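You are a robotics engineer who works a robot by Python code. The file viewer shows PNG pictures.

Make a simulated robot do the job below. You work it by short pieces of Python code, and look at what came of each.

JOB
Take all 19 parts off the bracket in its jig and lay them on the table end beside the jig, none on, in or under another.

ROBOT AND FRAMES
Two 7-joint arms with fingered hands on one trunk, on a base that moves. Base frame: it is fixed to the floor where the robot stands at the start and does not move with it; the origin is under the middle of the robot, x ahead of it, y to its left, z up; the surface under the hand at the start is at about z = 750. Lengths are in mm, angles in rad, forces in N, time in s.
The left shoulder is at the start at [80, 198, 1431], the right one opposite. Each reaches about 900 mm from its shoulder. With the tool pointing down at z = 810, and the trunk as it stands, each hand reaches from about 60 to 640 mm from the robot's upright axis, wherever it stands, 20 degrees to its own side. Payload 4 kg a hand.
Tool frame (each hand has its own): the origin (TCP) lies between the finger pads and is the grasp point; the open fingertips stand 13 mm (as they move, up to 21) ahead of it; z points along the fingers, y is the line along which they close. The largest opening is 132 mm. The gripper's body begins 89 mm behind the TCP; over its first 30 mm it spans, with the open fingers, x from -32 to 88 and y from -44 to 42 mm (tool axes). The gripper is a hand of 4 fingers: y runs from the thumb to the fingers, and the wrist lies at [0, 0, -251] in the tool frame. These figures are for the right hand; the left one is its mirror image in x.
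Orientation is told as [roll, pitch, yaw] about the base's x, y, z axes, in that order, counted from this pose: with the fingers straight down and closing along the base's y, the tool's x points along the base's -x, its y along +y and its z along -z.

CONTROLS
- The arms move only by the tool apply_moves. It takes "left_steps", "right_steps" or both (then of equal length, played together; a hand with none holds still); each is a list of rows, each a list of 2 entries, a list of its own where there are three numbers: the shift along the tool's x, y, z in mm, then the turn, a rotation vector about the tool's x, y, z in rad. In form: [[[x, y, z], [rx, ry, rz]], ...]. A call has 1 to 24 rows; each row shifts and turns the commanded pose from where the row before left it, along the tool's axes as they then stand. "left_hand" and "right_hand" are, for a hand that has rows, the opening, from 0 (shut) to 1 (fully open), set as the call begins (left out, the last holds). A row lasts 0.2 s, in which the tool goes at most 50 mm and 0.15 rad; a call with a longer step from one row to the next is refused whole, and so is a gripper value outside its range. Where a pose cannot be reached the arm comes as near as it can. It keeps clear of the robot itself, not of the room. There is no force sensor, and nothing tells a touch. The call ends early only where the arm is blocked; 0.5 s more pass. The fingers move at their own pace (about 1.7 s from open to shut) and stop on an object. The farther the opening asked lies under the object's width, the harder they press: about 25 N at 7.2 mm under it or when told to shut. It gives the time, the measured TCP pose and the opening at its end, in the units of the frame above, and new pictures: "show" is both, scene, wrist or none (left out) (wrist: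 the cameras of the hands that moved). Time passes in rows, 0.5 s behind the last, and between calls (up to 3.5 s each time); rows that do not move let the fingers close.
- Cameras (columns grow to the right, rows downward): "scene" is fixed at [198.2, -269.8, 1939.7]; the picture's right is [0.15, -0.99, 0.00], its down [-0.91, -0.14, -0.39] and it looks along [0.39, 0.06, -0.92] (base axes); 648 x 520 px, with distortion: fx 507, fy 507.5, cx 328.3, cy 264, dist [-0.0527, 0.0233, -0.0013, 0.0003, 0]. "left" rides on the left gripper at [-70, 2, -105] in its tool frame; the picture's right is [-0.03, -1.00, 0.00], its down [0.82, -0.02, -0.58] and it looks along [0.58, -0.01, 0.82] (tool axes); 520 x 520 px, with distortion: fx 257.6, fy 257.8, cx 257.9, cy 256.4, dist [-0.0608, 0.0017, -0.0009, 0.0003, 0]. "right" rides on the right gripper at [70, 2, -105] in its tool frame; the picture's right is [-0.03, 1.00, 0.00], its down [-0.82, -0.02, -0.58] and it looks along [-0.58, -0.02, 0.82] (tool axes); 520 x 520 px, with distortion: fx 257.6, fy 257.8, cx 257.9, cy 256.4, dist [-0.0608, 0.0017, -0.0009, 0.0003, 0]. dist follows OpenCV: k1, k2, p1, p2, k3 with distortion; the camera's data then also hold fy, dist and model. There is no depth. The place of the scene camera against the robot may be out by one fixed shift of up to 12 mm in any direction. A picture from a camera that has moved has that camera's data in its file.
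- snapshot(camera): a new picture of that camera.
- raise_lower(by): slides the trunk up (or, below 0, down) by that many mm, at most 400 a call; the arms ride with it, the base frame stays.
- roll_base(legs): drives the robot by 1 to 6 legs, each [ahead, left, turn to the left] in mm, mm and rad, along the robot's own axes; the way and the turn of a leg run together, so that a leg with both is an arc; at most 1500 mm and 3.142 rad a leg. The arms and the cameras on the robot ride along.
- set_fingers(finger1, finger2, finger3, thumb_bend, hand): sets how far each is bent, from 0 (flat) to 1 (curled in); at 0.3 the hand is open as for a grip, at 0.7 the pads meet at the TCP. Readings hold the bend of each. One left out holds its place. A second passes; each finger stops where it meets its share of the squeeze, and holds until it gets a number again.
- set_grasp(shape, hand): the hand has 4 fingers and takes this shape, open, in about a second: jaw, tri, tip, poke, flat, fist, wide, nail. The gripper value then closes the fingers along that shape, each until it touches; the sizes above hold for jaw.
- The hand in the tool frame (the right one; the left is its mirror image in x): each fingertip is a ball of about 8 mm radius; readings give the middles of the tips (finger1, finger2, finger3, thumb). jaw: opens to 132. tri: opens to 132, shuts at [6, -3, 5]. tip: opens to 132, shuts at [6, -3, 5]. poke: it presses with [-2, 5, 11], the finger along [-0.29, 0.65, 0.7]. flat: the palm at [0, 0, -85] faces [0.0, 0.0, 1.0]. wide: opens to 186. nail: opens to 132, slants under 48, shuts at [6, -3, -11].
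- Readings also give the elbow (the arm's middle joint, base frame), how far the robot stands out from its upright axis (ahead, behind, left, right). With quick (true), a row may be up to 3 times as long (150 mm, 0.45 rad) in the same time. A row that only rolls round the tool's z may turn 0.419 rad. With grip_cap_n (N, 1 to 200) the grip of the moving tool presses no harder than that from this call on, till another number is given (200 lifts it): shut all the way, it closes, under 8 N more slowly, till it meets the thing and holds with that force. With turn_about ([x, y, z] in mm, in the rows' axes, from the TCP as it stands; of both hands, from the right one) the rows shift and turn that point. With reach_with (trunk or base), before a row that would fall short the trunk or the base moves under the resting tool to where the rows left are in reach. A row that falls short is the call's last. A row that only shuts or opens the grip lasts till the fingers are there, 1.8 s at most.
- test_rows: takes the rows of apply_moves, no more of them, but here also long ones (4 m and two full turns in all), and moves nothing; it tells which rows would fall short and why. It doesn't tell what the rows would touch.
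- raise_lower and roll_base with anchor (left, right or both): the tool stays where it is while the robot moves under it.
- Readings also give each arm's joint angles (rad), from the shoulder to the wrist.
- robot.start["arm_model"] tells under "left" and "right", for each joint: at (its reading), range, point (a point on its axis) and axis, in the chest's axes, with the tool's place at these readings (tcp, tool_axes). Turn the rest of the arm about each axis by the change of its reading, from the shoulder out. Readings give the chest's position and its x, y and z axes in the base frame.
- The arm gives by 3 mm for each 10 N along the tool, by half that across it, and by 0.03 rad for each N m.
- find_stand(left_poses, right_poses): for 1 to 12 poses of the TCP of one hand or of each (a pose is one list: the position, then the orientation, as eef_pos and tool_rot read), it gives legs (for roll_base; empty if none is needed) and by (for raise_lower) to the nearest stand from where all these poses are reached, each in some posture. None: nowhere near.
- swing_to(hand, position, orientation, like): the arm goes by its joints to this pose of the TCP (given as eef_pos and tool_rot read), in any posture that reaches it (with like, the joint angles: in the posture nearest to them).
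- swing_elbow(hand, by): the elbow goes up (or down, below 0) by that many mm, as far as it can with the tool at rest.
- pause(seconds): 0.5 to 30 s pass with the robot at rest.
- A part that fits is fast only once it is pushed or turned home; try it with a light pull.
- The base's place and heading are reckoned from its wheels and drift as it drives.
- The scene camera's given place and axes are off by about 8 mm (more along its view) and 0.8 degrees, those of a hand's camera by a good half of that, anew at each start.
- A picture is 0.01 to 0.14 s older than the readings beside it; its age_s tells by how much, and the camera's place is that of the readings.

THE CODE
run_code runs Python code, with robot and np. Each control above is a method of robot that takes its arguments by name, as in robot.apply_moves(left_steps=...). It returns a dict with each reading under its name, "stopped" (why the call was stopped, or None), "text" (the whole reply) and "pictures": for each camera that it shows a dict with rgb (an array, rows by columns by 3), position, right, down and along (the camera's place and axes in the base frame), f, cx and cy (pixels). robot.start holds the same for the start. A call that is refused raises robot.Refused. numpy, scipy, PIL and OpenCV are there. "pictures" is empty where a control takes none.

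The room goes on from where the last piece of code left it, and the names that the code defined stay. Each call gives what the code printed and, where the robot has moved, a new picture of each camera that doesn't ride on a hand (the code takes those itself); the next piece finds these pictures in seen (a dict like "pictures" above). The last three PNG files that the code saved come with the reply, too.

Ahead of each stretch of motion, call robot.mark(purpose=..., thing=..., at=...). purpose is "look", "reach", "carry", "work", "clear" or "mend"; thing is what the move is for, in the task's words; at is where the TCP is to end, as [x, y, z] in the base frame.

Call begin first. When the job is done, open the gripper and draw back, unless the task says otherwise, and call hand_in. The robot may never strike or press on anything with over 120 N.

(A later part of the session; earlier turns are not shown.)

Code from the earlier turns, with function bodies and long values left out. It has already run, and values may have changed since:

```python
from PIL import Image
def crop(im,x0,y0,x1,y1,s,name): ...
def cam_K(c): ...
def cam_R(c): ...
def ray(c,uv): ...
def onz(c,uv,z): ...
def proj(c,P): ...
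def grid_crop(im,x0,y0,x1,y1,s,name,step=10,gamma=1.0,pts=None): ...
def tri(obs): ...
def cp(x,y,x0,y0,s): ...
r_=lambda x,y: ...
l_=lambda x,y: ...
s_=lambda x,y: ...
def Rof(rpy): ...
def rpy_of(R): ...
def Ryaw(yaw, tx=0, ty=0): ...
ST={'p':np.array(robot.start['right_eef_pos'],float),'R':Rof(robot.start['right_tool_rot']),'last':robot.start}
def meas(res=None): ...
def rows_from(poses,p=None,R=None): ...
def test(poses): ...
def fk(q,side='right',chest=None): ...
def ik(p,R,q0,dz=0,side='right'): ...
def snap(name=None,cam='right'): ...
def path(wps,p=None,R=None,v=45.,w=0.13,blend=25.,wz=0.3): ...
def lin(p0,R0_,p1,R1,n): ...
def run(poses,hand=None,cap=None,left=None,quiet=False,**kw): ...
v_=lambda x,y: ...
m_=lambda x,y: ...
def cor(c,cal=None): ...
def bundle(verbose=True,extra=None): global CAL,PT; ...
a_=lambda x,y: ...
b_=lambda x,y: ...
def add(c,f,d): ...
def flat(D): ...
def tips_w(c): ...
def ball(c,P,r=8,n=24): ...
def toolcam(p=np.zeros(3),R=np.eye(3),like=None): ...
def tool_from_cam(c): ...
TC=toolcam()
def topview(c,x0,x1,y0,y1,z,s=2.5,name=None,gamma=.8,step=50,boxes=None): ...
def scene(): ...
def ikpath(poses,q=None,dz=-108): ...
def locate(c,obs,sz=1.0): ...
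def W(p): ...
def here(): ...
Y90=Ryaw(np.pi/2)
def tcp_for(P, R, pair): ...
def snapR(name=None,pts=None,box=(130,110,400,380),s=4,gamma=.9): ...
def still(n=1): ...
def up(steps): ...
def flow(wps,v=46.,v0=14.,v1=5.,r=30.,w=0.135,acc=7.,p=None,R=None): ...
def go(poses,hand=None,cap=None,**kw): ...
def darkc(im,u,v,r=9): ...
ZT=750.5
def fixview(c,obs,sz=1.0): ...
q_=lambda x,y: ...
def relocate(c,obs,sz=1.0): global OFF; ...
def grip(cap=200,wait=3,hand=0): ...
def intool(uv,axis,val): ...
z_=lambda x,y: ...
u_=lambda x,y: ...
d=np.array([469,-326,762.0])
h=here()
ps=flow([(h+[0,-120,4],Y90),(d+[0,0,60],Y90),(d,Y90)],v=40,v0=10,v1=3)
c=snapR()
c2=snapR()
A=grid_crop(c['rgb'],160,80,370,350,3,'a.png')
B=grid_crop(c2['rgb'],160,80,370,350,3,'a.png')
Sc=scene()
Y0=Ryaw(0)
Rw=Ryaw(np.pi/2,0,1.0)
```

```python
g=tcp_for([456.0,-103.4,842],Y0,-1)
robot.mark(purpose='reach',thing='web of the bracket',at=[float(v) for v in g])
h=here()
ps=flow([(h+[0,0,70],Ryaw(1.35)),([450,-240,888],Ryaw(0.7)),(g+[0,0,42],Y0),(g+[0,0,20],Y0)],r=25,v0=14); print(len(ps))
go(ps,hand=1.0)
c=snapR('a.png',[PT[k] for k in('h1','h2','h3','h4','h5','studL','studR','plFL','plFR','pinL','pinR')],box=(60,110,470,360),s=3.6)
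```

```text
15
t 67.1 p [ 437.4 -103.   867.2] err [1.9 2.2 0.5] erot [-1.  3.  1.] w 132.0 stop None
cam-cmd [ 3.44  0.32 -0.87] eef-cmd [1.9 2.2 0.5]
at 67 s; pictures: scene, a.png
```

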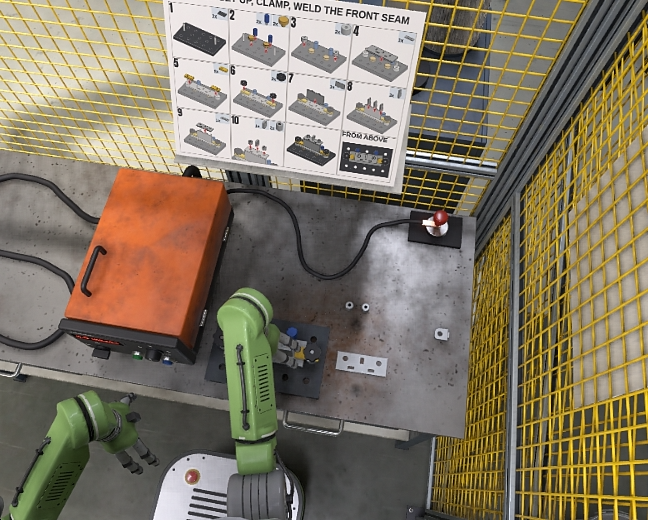

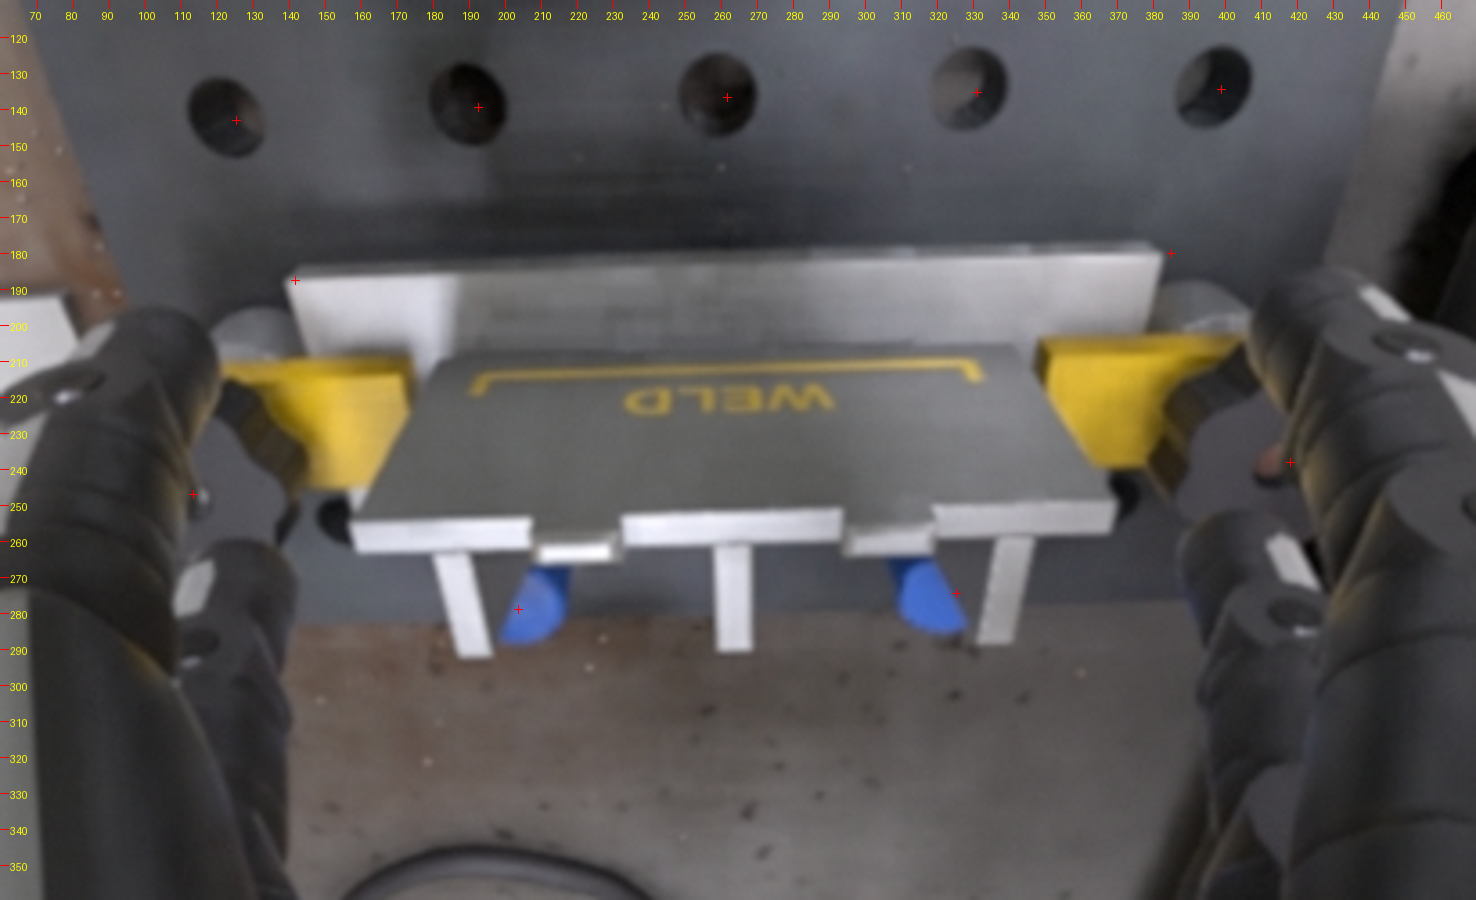

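```python
V8=c; w_=lambda x,y:cp(x,y,60,110,3.6)
ob=[(PT['h5'],w_(226,118)),(PT['h4'],w_(468,105)),(PT['h3'],w_(718,95)),(PT['h2'],w_(969,89)),(PT['h1'],w_(1213,88)),(PT['plFR'],w_(288,280)),(PT['plFL'],w_(1162,255))]
relocate(c,ob,2.0); v8=fixview(c,ob,2.0); print([np.round(proj(v8,P)[0]-uv,1) for P,uv in ob])
wt=[w_(351,521),w_(1116,500),w_(358,552),w_(1112,532)]
for z in (850,851,852): 
    a=onz(v8,wt,z); print(z,a[:,:2].ravel(),a[1,1]-a[0,1])
print('foot',onz(v8,[w_(438,360),w_(1017,345)],791))
print('ribs',onz(v8,[w_(434,555),w_(470,554),w_(457,657),w_(493,656),w_(715,546),w_(752,546),w_(718,651),w_(752,650),w_(994,538),w_(1034,537),w_(977,644),w_(1012,643)],851)[:,:2])
print([intool(uv,2,here()[2]-851) for uv in wt])
```

```text
offset [2.5 1.8 0.3] -> [ 3.83  2.19 -0.99]  true-eef [ 1.93 -0.01 -1.49]
[array([0.3, 0.3]), array([0.1, 0.3]), array([-0. ,  0.3]), array([-0.2,  0.4]), array([ 0. , -0.1]), array([-0.5, -0.3]), array([ 0.4, -0.9])]
850 [ 453.36 -163.61  453.02  -43.05  459.47 -164.02  459.23  -42.29] 120.56022313151496
851 [ 452.67 -163.12  452.34  -43.57  458.73 -163.53  458.49  -42.82] 119.55024841178246
852 [ 451.99 -162.63  451.65  -44.09  458.   -163.03  457.76  -43.34] 118.54027369204998
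foot [[ 453.44 -163.7   791.  ]
 [ 453.47  -42.36  791.  ]]
ribs [[ 459.69 -151.33]
 [ 459.65 -145.48]
 [ 481.98 -151.82]
 [ 481.9  -145.46]
 [ 459.25 -106.22]
 [ 459.43 -100.34]
 [ 481.88 -106.25]
 [ 481.84 -100.36]
 [ 459.07  -61.78]
 [ 459.08  -55.34]
 [ 481.84  -61.26]
 [ 481.85  -55.13]]
[array([-13.34, -60.09,  14.71]), array([-13.12,  59.49,  14.71]), array([-19.41, -60.5 ,  14.71]), array([-19.29,  60.26,  14.71])]
at 67 s; pictures: none, as the robot has not moved
```

```python
g=tcp_for([456.2,-103.3,841],Y0,-1)
go(flow([(g,Y0)],v0=8,v1=4))
c=snapR('a.png',box=(60,110,470,360),s=3.6)
print([intool(uv,2,here()[2]-850.3) for uv in [(152,275),(375,270)]])
print(proj(cor(TC),[[-15,-60,-4.3],[-15,60,-4.3],[-21,-60,-4.3],[-21,60,-4.3]]))
```

```text
t 68.1 p [ 434.1 -105.3  848. ] err [-0.27  0.19  1.01] erot [-3.  3.  1.] w 132.0 stop None
cam-cmd [ 2.26 -1.36 -0.14] eef-cmd [-0.27  0.19  1.01]
[array([-12.84, -56.61,  -4.3 ]), array([-13.29,  55.43,  -4.3 ])]
[[146.62 278.41]
 [382.99 272.38]
 [149.82 287.17]
 [380.   281.34]]
at 68 s; pictures: scene, a.png
```

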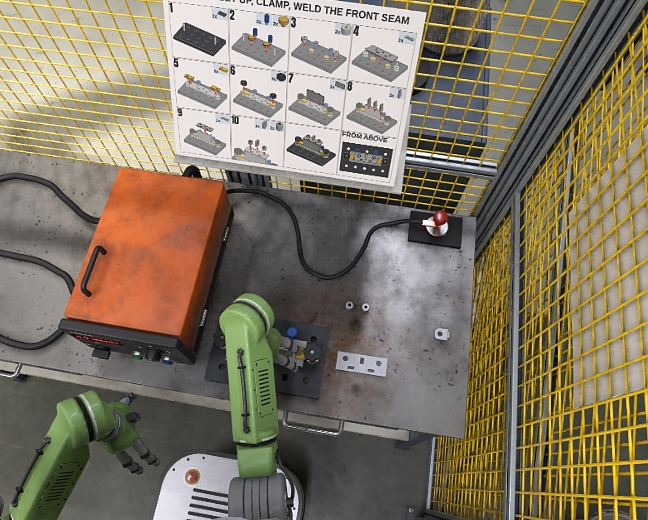

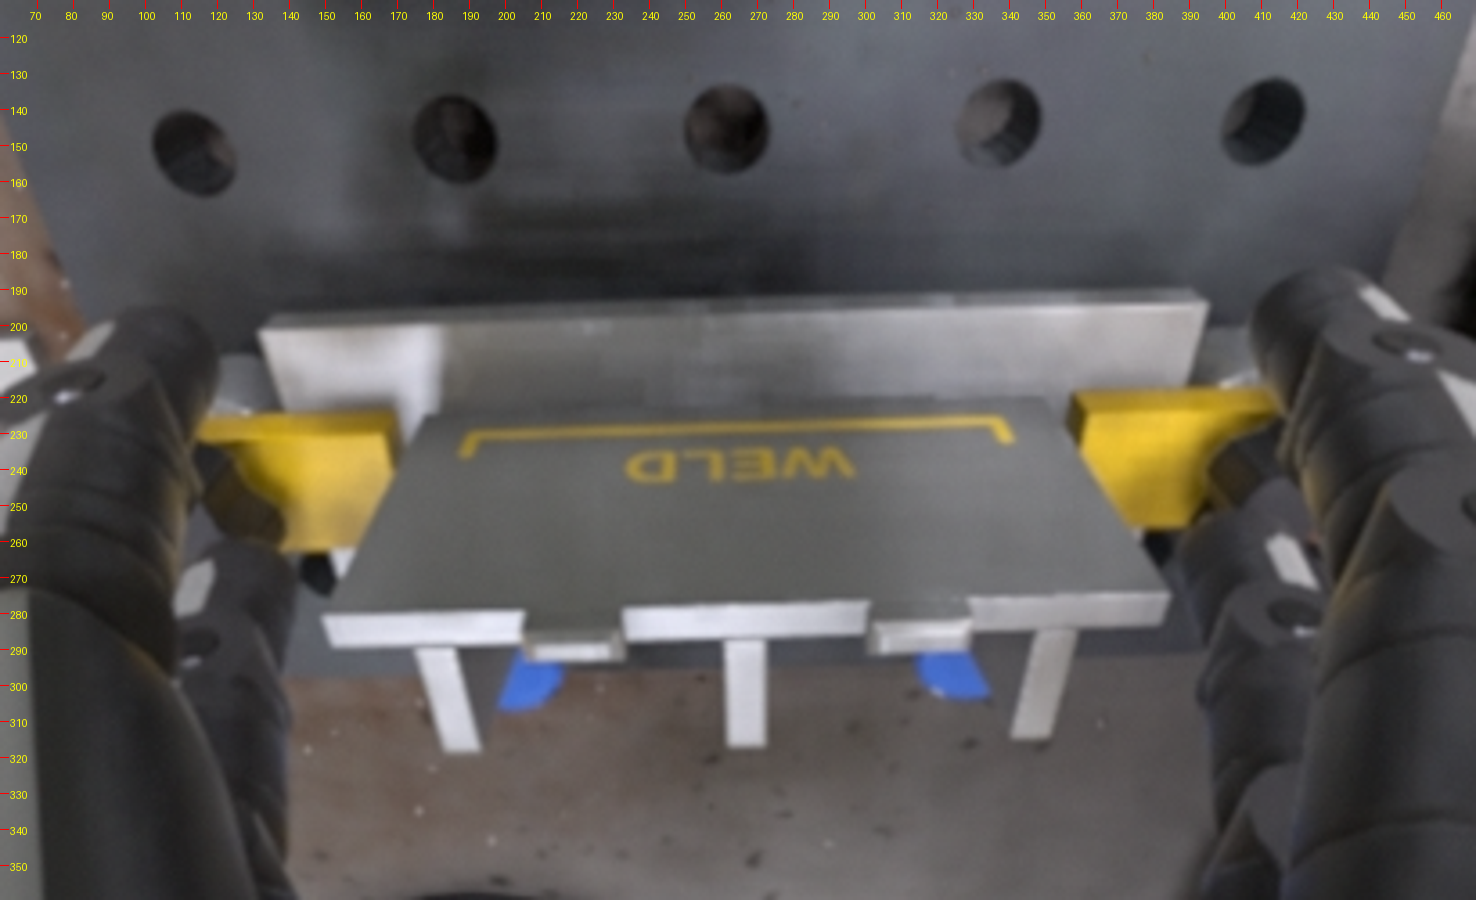

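```python
robot.mark(purpose='carry',thing='web',at=[424,-495,778])
run(still(3),hand=0,cap=200); print(ST['last']['right_fingertips'])
c=snapR('a.png',box=(60,110,470,360),s=3.6)
```

```text
t 74.0 p [ 434.3 -105.1  848.2] err [-0.07  0.39  1.21] erot [-1.  3.  1.] w 72.3 stop None
[[17.6, 3.0, 5.5], [-17.9, 68.0, 4.9], [-18.2, -66.4, 5.4], [17.2, -42.4, 5.0]]
cam-cmd [ 2.49 -1.21  0.08] eef-cmd [-0.07  0.39  1.21]
at 74 s; pictures: scene, a.png
```

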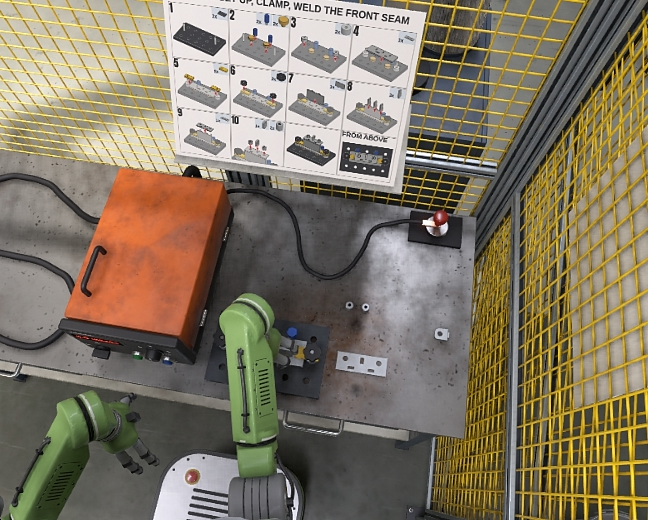

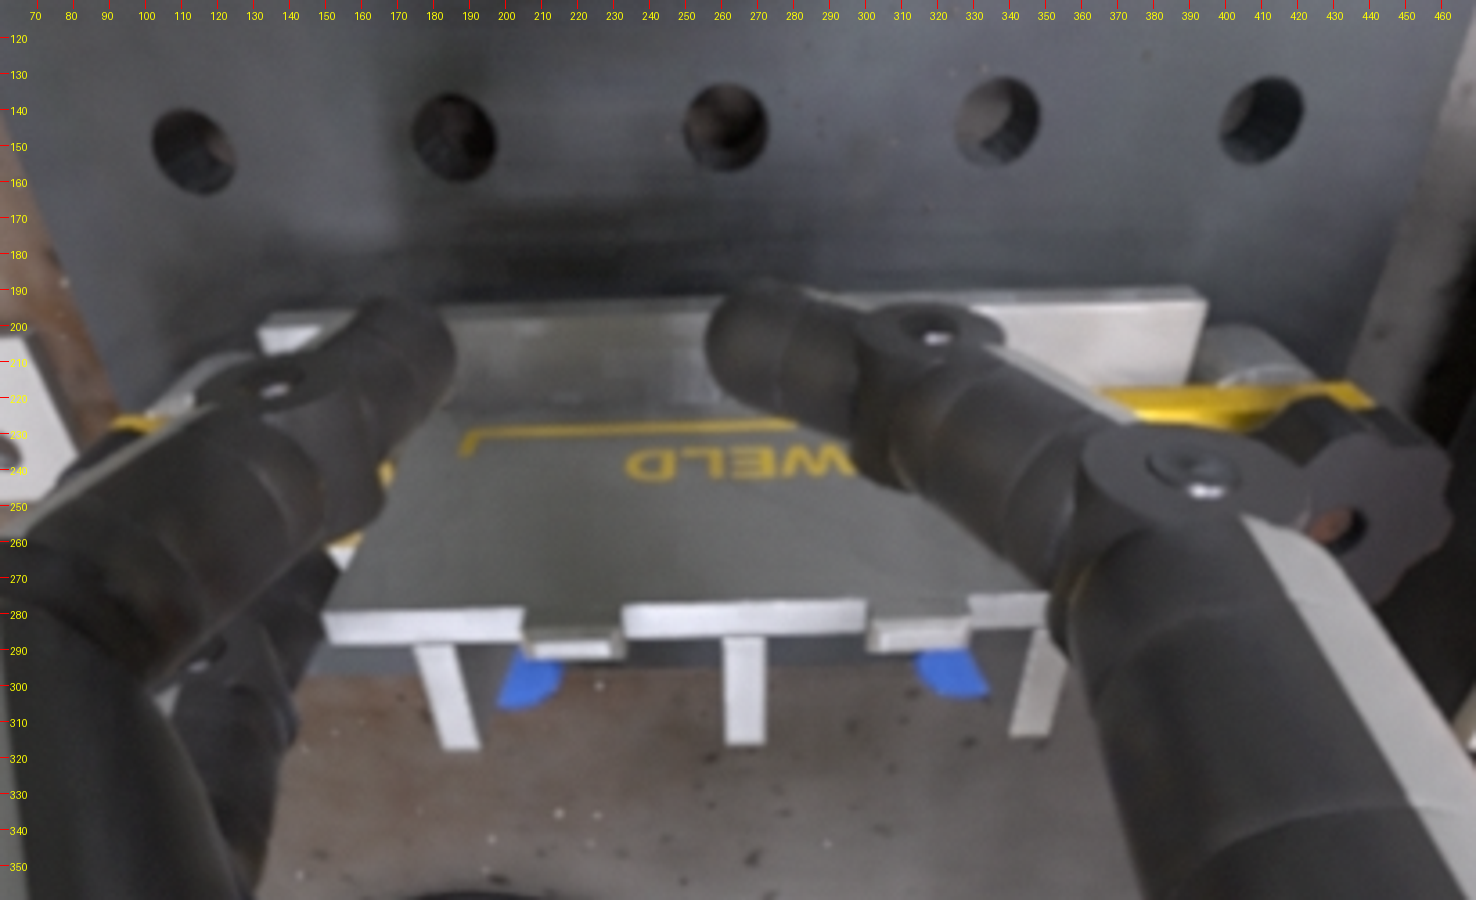

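```python
res=robot.pause(seconds=0.5); ST['last']=res; print(res['time_s'],res['right_fingertips'],res['right_bend'],res['right_grip_width'])
c=snapR('a.png',box=(60,110,470,360),s=3.6)
```

```text
76.6 [[17.5, 4.4, 6.3], [-17.9, 68.0, 4.9], [-18.2, -66.4, 5.4], [18.1, -9.1, 4.3]] [0.71, 0.34, 0.34, 0.7] 38.9
cam-cmd [ 2.5  -1.21  0.09] eef-cmd [-0.07  0.29  1.21]
at 77 s; pictures: scene, a.png
```

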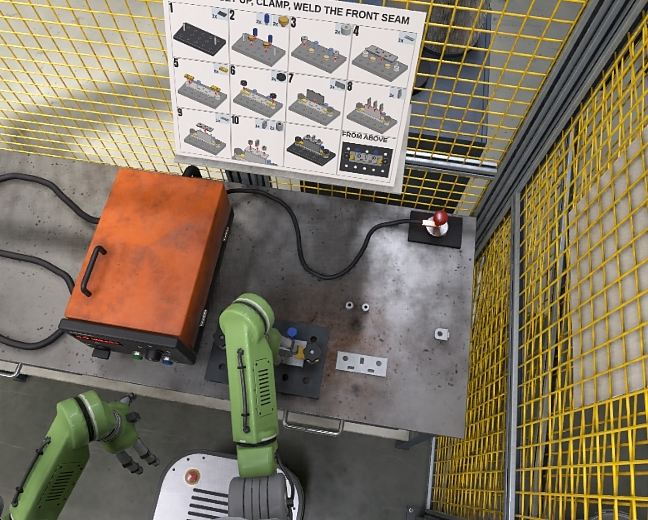

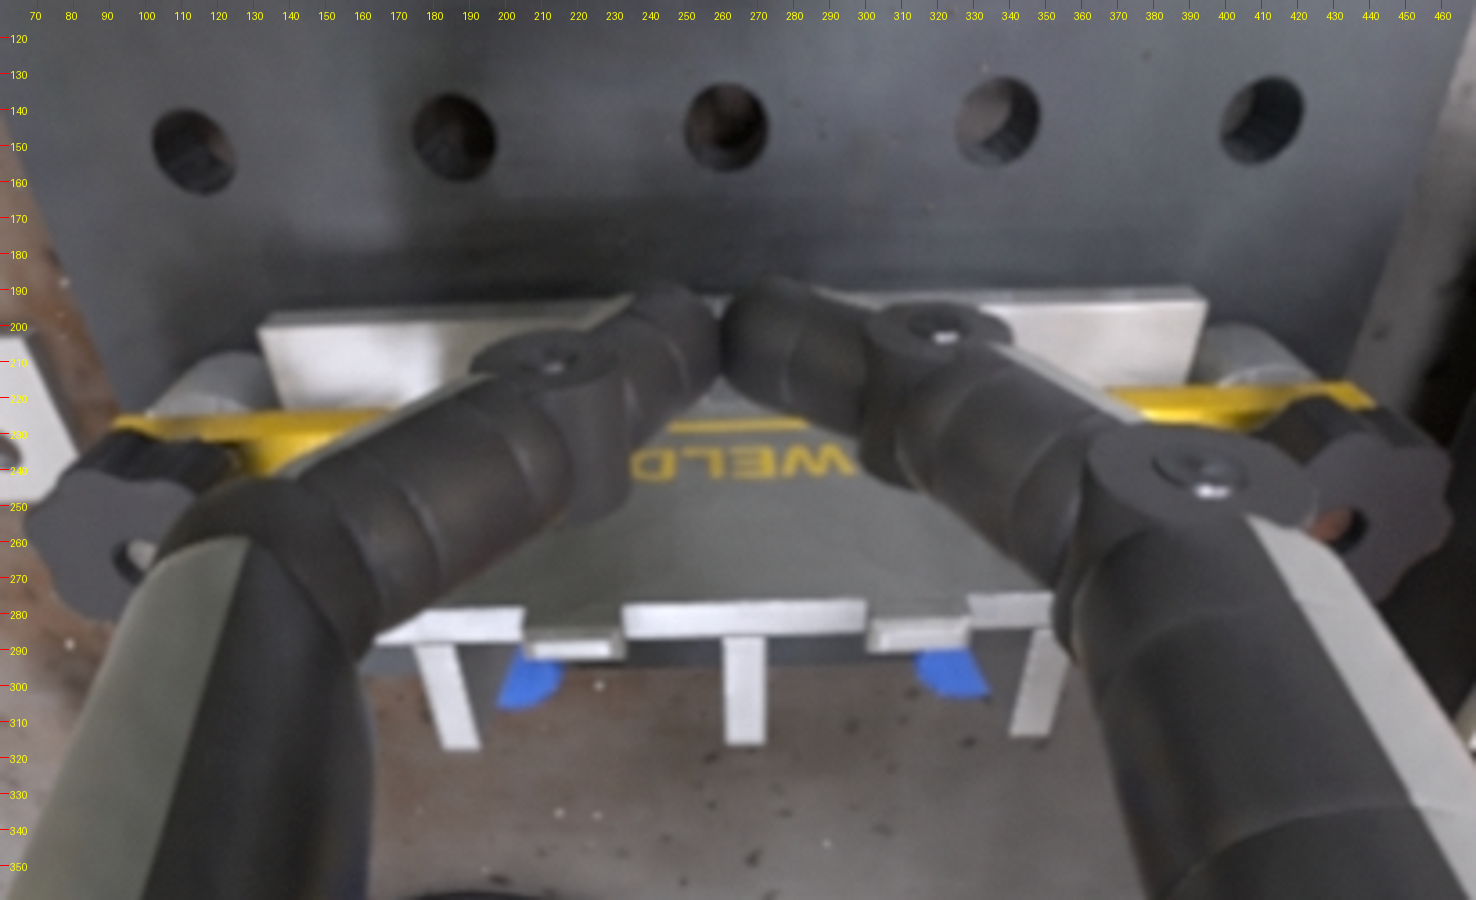

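```python
def settle(width,pair,pen=3.0,tries=4):
    for i in range(tries):
        f=np.array(ST['last']['right_fingertips']); gap=(f[1,1]-f[2,1] if pair<0 else f[0,1]-f[3,1])-16
        if gap<width-pen: return True
        ST['last']=robot.pause(seconds=0.5); print('t',ST['last']['time_s'],ST['last']['right_fingertips'])
    return False
ok=settle(120,-1); print(ok)
if ok:
    run(up([1,2,3,4,6])); print(ST['last']['right_fingertips'])
c=snapR('a.png',box=(60,110,470,360),s=3.6)
cl=snap(None,'left'); grid_crop(cl['rgb'],190,360,400,490,6,'b.png')
```

```text
t 79.2 [[17.4, 4.6, 5.1], [-18.8, 64.3, 6.3], [-17.6, -64.7, 5.8], [18.6, -5.8, 3.9]]
True
t 80.5 p [ 437.8 -105.   861.2] err [ 3.43  0.49 -1.79] erot [-1.  5.  1.] w 38.9 stop None
[[17.4, 4.6, 5.1], [-18.8, 64.3, 6.3], [-17.6, -64.7, 5.8], [18.6, -5.8, 3.9]]
cam-cmd [ 5.28 -0.33  0.21] eef-cmd [ 3.43  0.49 -1.79]
at 81 s; pictures: scene, a.png, b.png
```

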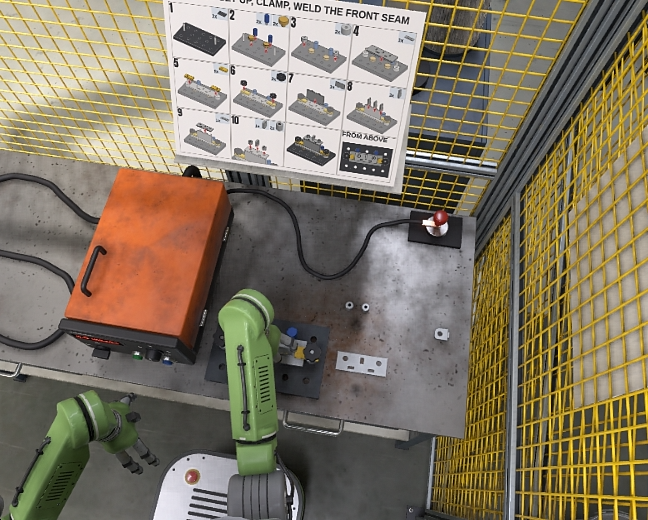

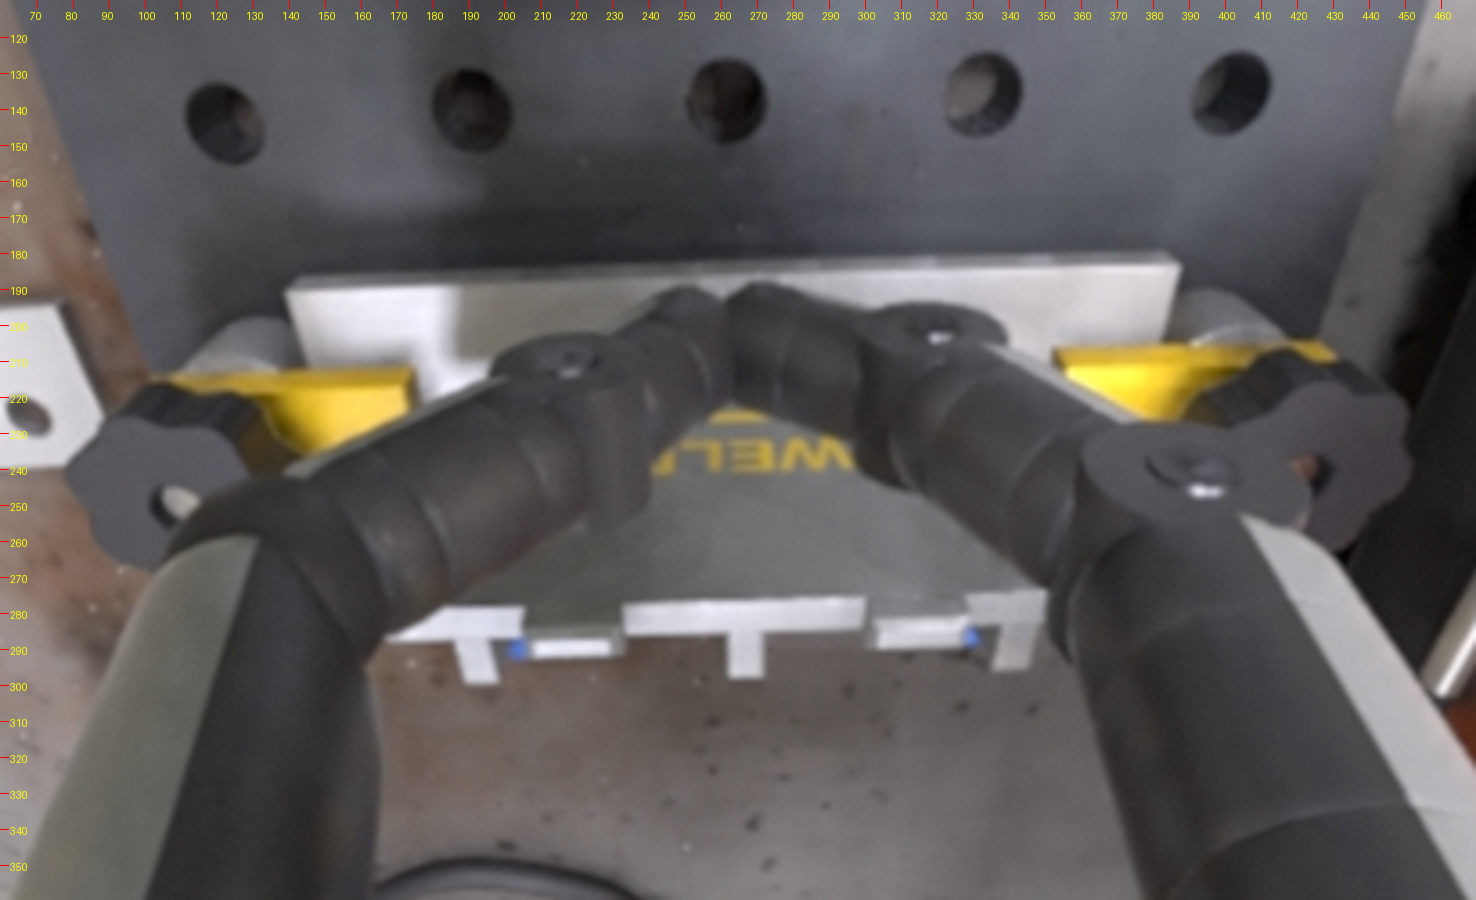

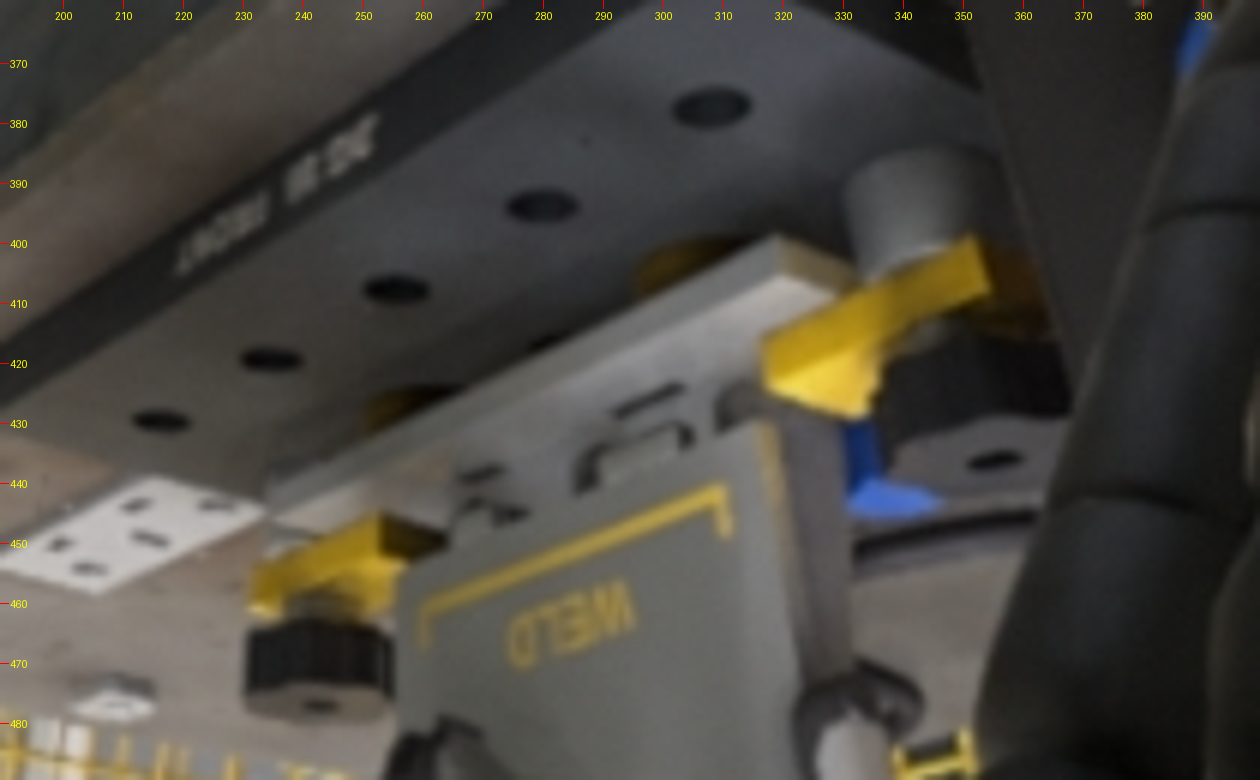

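```python
OFF=np.array([3.5,1.0,1.0])
Rw=Ryaw(np.pi/2,0,1.0)
P=np.array([423,-505,ZT+38]); d=tcp_for(P,Rw,-1); h=here()
ps=flow([(np.array([428,-103,900]),Y0),([425,-200,902],Ryaw(0.15)),([424,-400,885],Ryaw(1.2,0,0.45)),(d+[0,0,40],Rw),(d,Rw)],v=36,v0=8,v1=5,w=0.11,r=18); print(len(ps))
go(ps)
c=snapR('a.png',box=(60,110,470,400),s=3.4); print(ST['last']['right_fingertips'],ST['last']['right_joint angles'])
```

```text
24
t 88.3 p [ 421.8 -511.6  809.4] err [ 2.3  -0.08  4.05] erot [-3.  2. -4.] w 38.9 stop None
cam-cmd [ 3.07 -1.67  3.16] eef-cmd [ 2.3  -0.08  4.05]
[[17.4, 4.6, 5.1], [-18.8, 64.3, 6.3], [-17.6, -64.7, 5.8], [18.6, -5.8, 3.9]] [0.291, -0.305, 0.717, 1.25, -0.471, -1.653, -2.878]
at 88 s; pictures: scene, a.png
```

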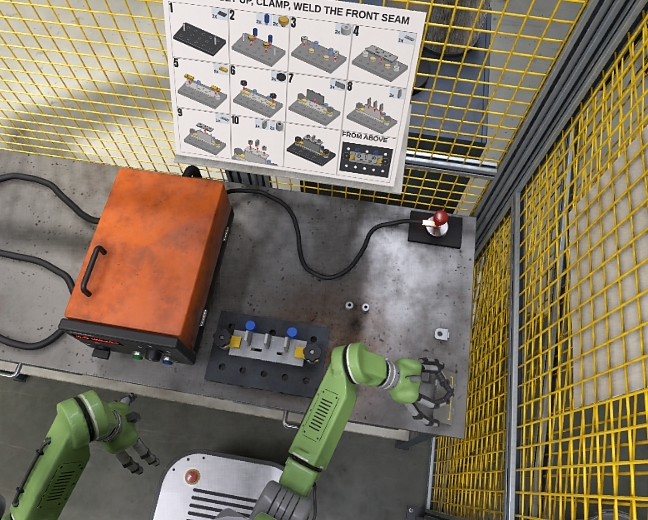

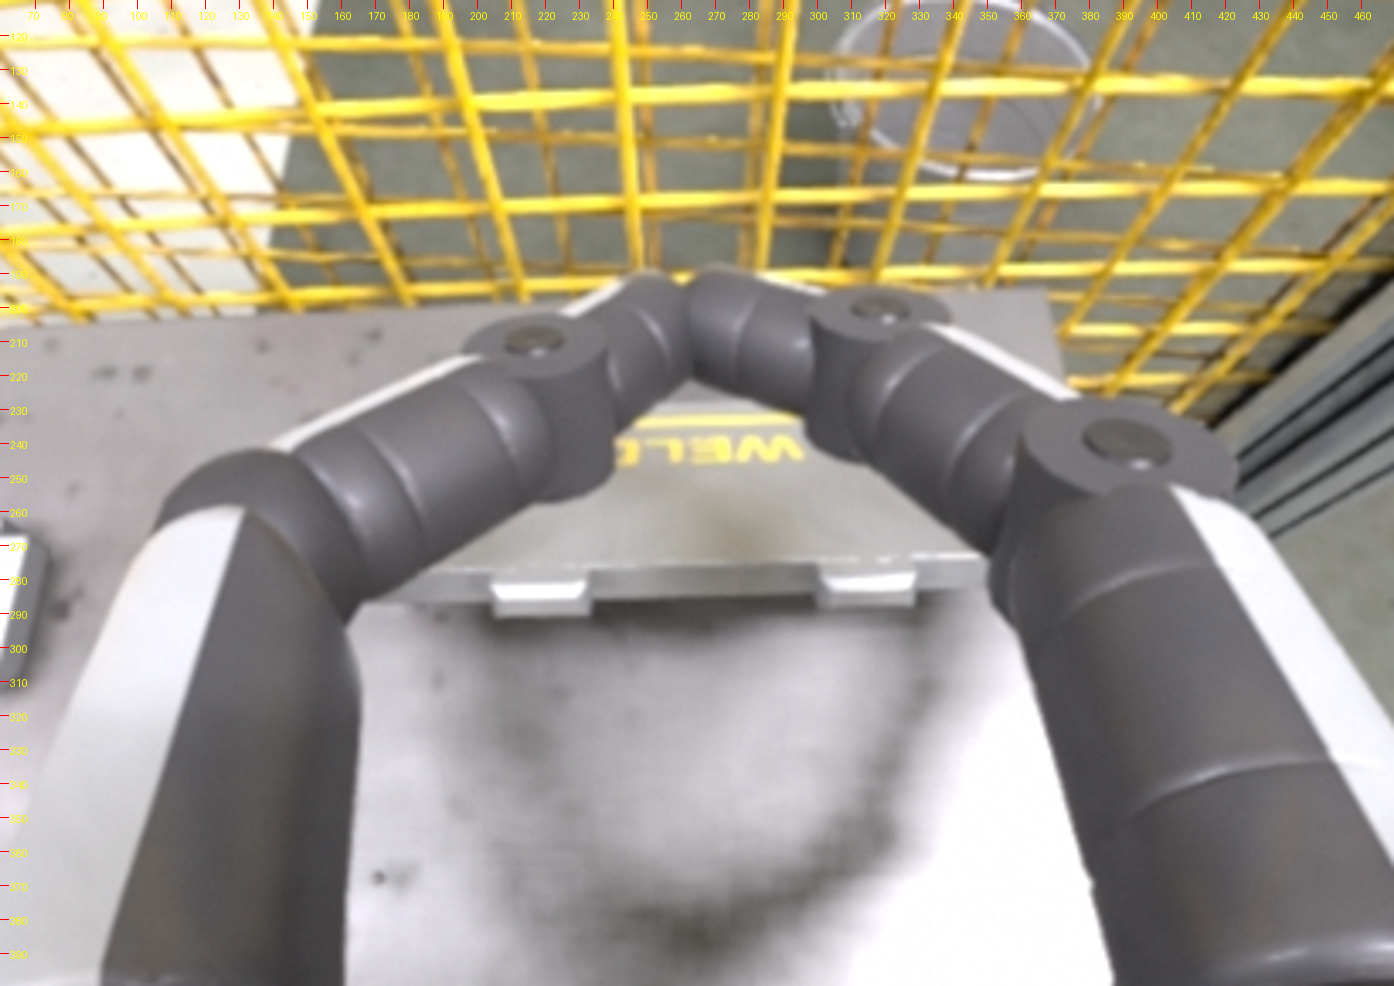

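```python
OFF=np.array([3.7,-0.3,3.3])
def pinch_now(pair=-1): return here()+ST['R']@np.array([18.*pair,0,5])
def laydown(L,zend=8.5,n=5):
    P0=pinch_now(); h0=P0[2]-ZT-2; a0=np.arcsin(min(h0/L,.99)); a1=np.arcsin((zend-2)/L); out=[]
    back=-(ST['R']@[0,0,1.]); back[2]=0; back/=np.linalg.norm(back)
    for t in np.sin(np.arange(1,n+1)/n*np.pi/2):
        a=a0+(a1-a0)*t; P=P0+back*L*(np.cos(a)-np.cos(a0))*.9+[0,0,L*(np.sin(a)-np.sin(a0))]
        out.append((W(tcp_for(P,ST['R'],-1)),ST['R'].copy()))
    return out
print(pinch_now())
go(laydown(56,n=6)); print(pinch_now(),ST['last']['right_fingertips'])
c=snapR('a.png',box=(60,110,470,400),s=3.4)
```

```text
[ 423.2 -506.3  790.8]
t 91.8 p [ 421.3 -498.9  777.6] err [ 1.8  -0.67  4.05] erot [-6.  2. -5.] w 38.9 stop None
[ 423.2  -493.01  759.  ] [[17.4, 4.6, 5.1], [-18.8, 64.3, 6.3], [-17.6, -64.7, 5.8], [18.6, -5.8, 3.9]]
cam-cmd [ 4.28 -0.84  1.45] eef-cmd [ 1.8  -0.67  4.05]
at 92 s; pictures: scene, a.png
```

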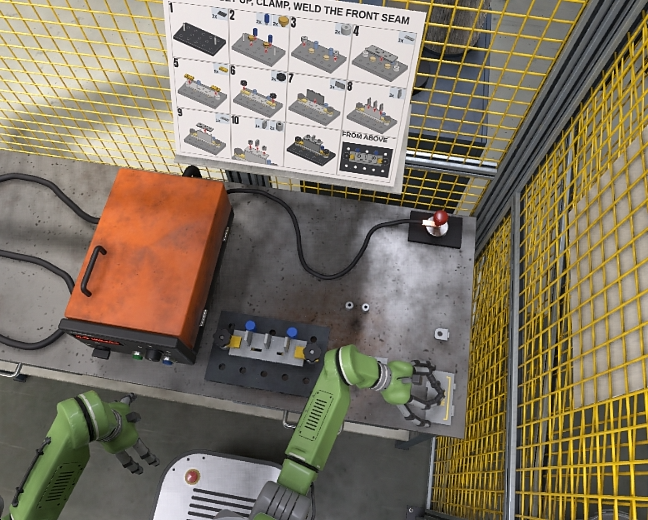

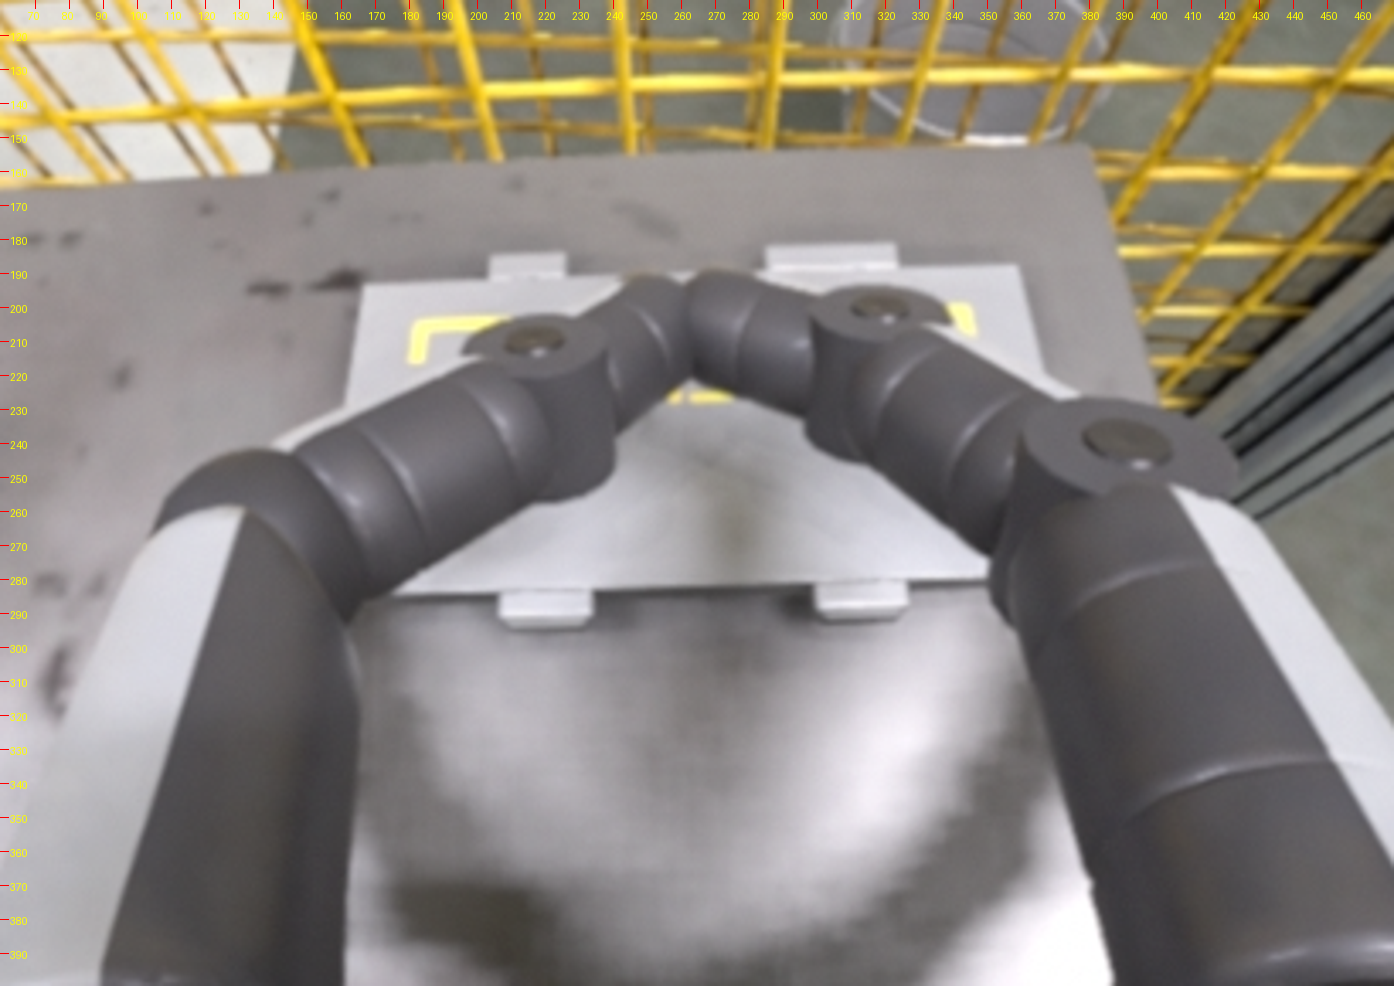

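```python
robot.mark(purpose='clear',thing='web',at=[423,-499,777])
run(still(),hand=1.0); print(ST['last']['right_fingertips'])
c=snapR('a.png',box=(60,110,470,400),s=2.5)
cl=snap(None,'left'); cl['kind']='L'; L3=cl; grid_crop(cl['rgb'],220,385,380,490,8,'b.png')
Sc=scene(); grid_crop(Sc['rgb'],225,310,315,370,13,'c.png',gamma=.7)
```

```text
t 93.0 p [ 421.4 -498.   776.6] err [1.9  0.23 3.05] erot [-2.  2. -5.] w 131.4 stop None
[[18.8, 72.6, 6.2], [-18.3, 74.0, 5.2], [-17.9, -74.2, 5.3], [18.0, -73.7, 5.0]]
cam-cmd [ 3.98 -0.55  2.07] eef-cmd [1.9  0.23 3.05]
at 93 s; pictures: scene, a.png, b.png, c.png
```

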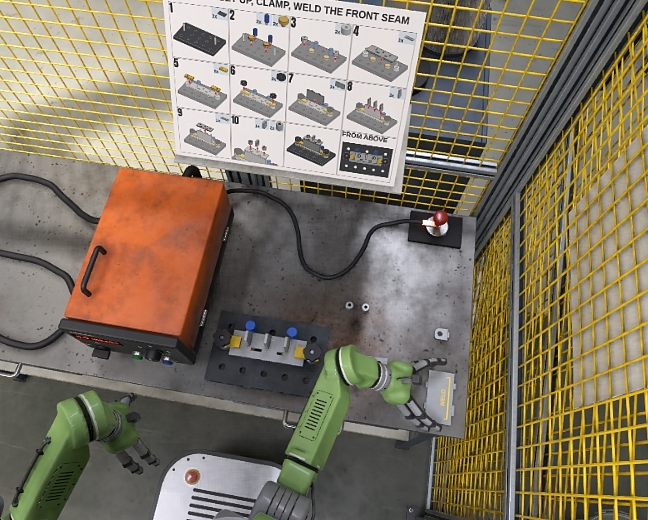

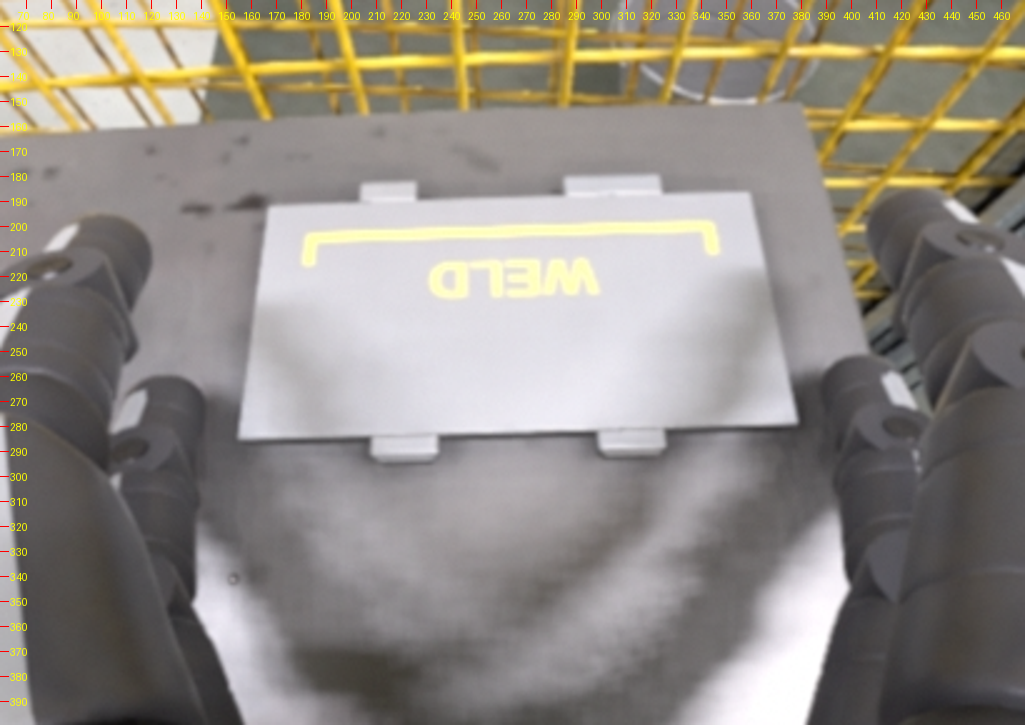

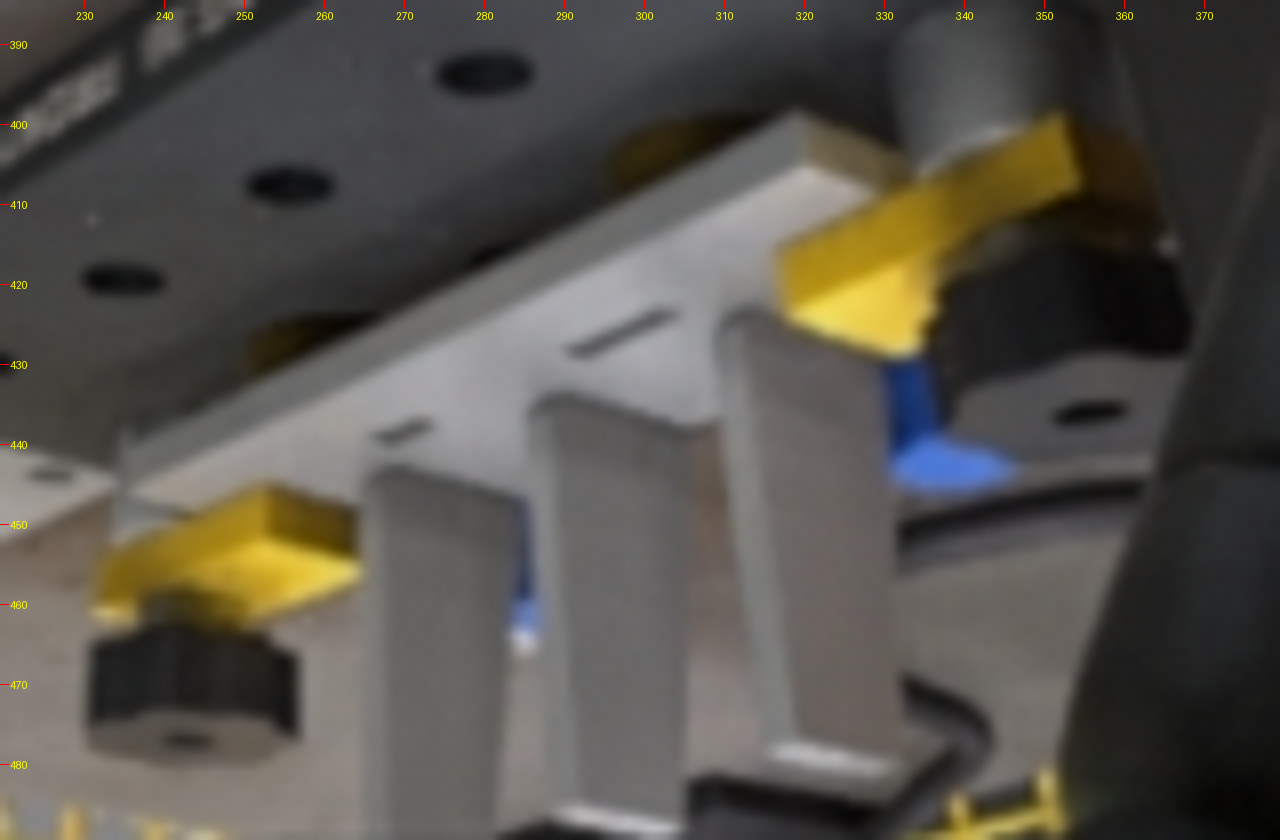

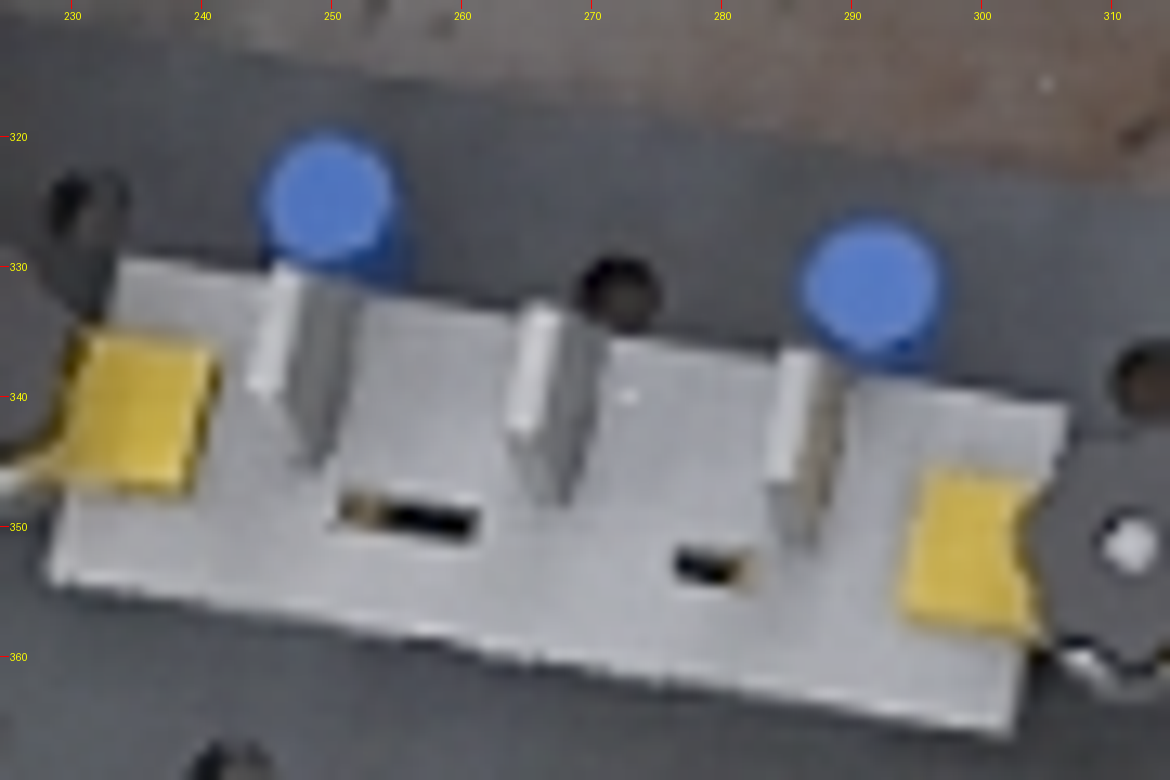

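```python
g=tcp_for([472,-148.6,838],Y90,-1)
robot.mark(purpose='reach',thing='right rib',at=[float(v) for v in g])
h=here()
ps=flow([(h+[0,8,40],Rw),([465,-260,880],Y90),(g+[0,0,42],Y90),(g+[0,0,20],Y90)],r=25,v0=10); print(len(ps))
go(ps)
c=snapR('a.png',[PT[k] for k in('h1','h2','h3','h4','h5','studL','studR','plFL','plFR','pinL','pinR')],box=(130,100,400,370))
```

```text
15
t 96.5 p [ 472.7 -163.9  861.4] err [4.4 2.4 1.7] erot [-3. -4. -2.] w 130.8 stop None
cam-cmd [6.17 2.43 2.13] eef-cmd [4.4 2.4 1.7]
at 96 s; pictures: scene, a.png
```

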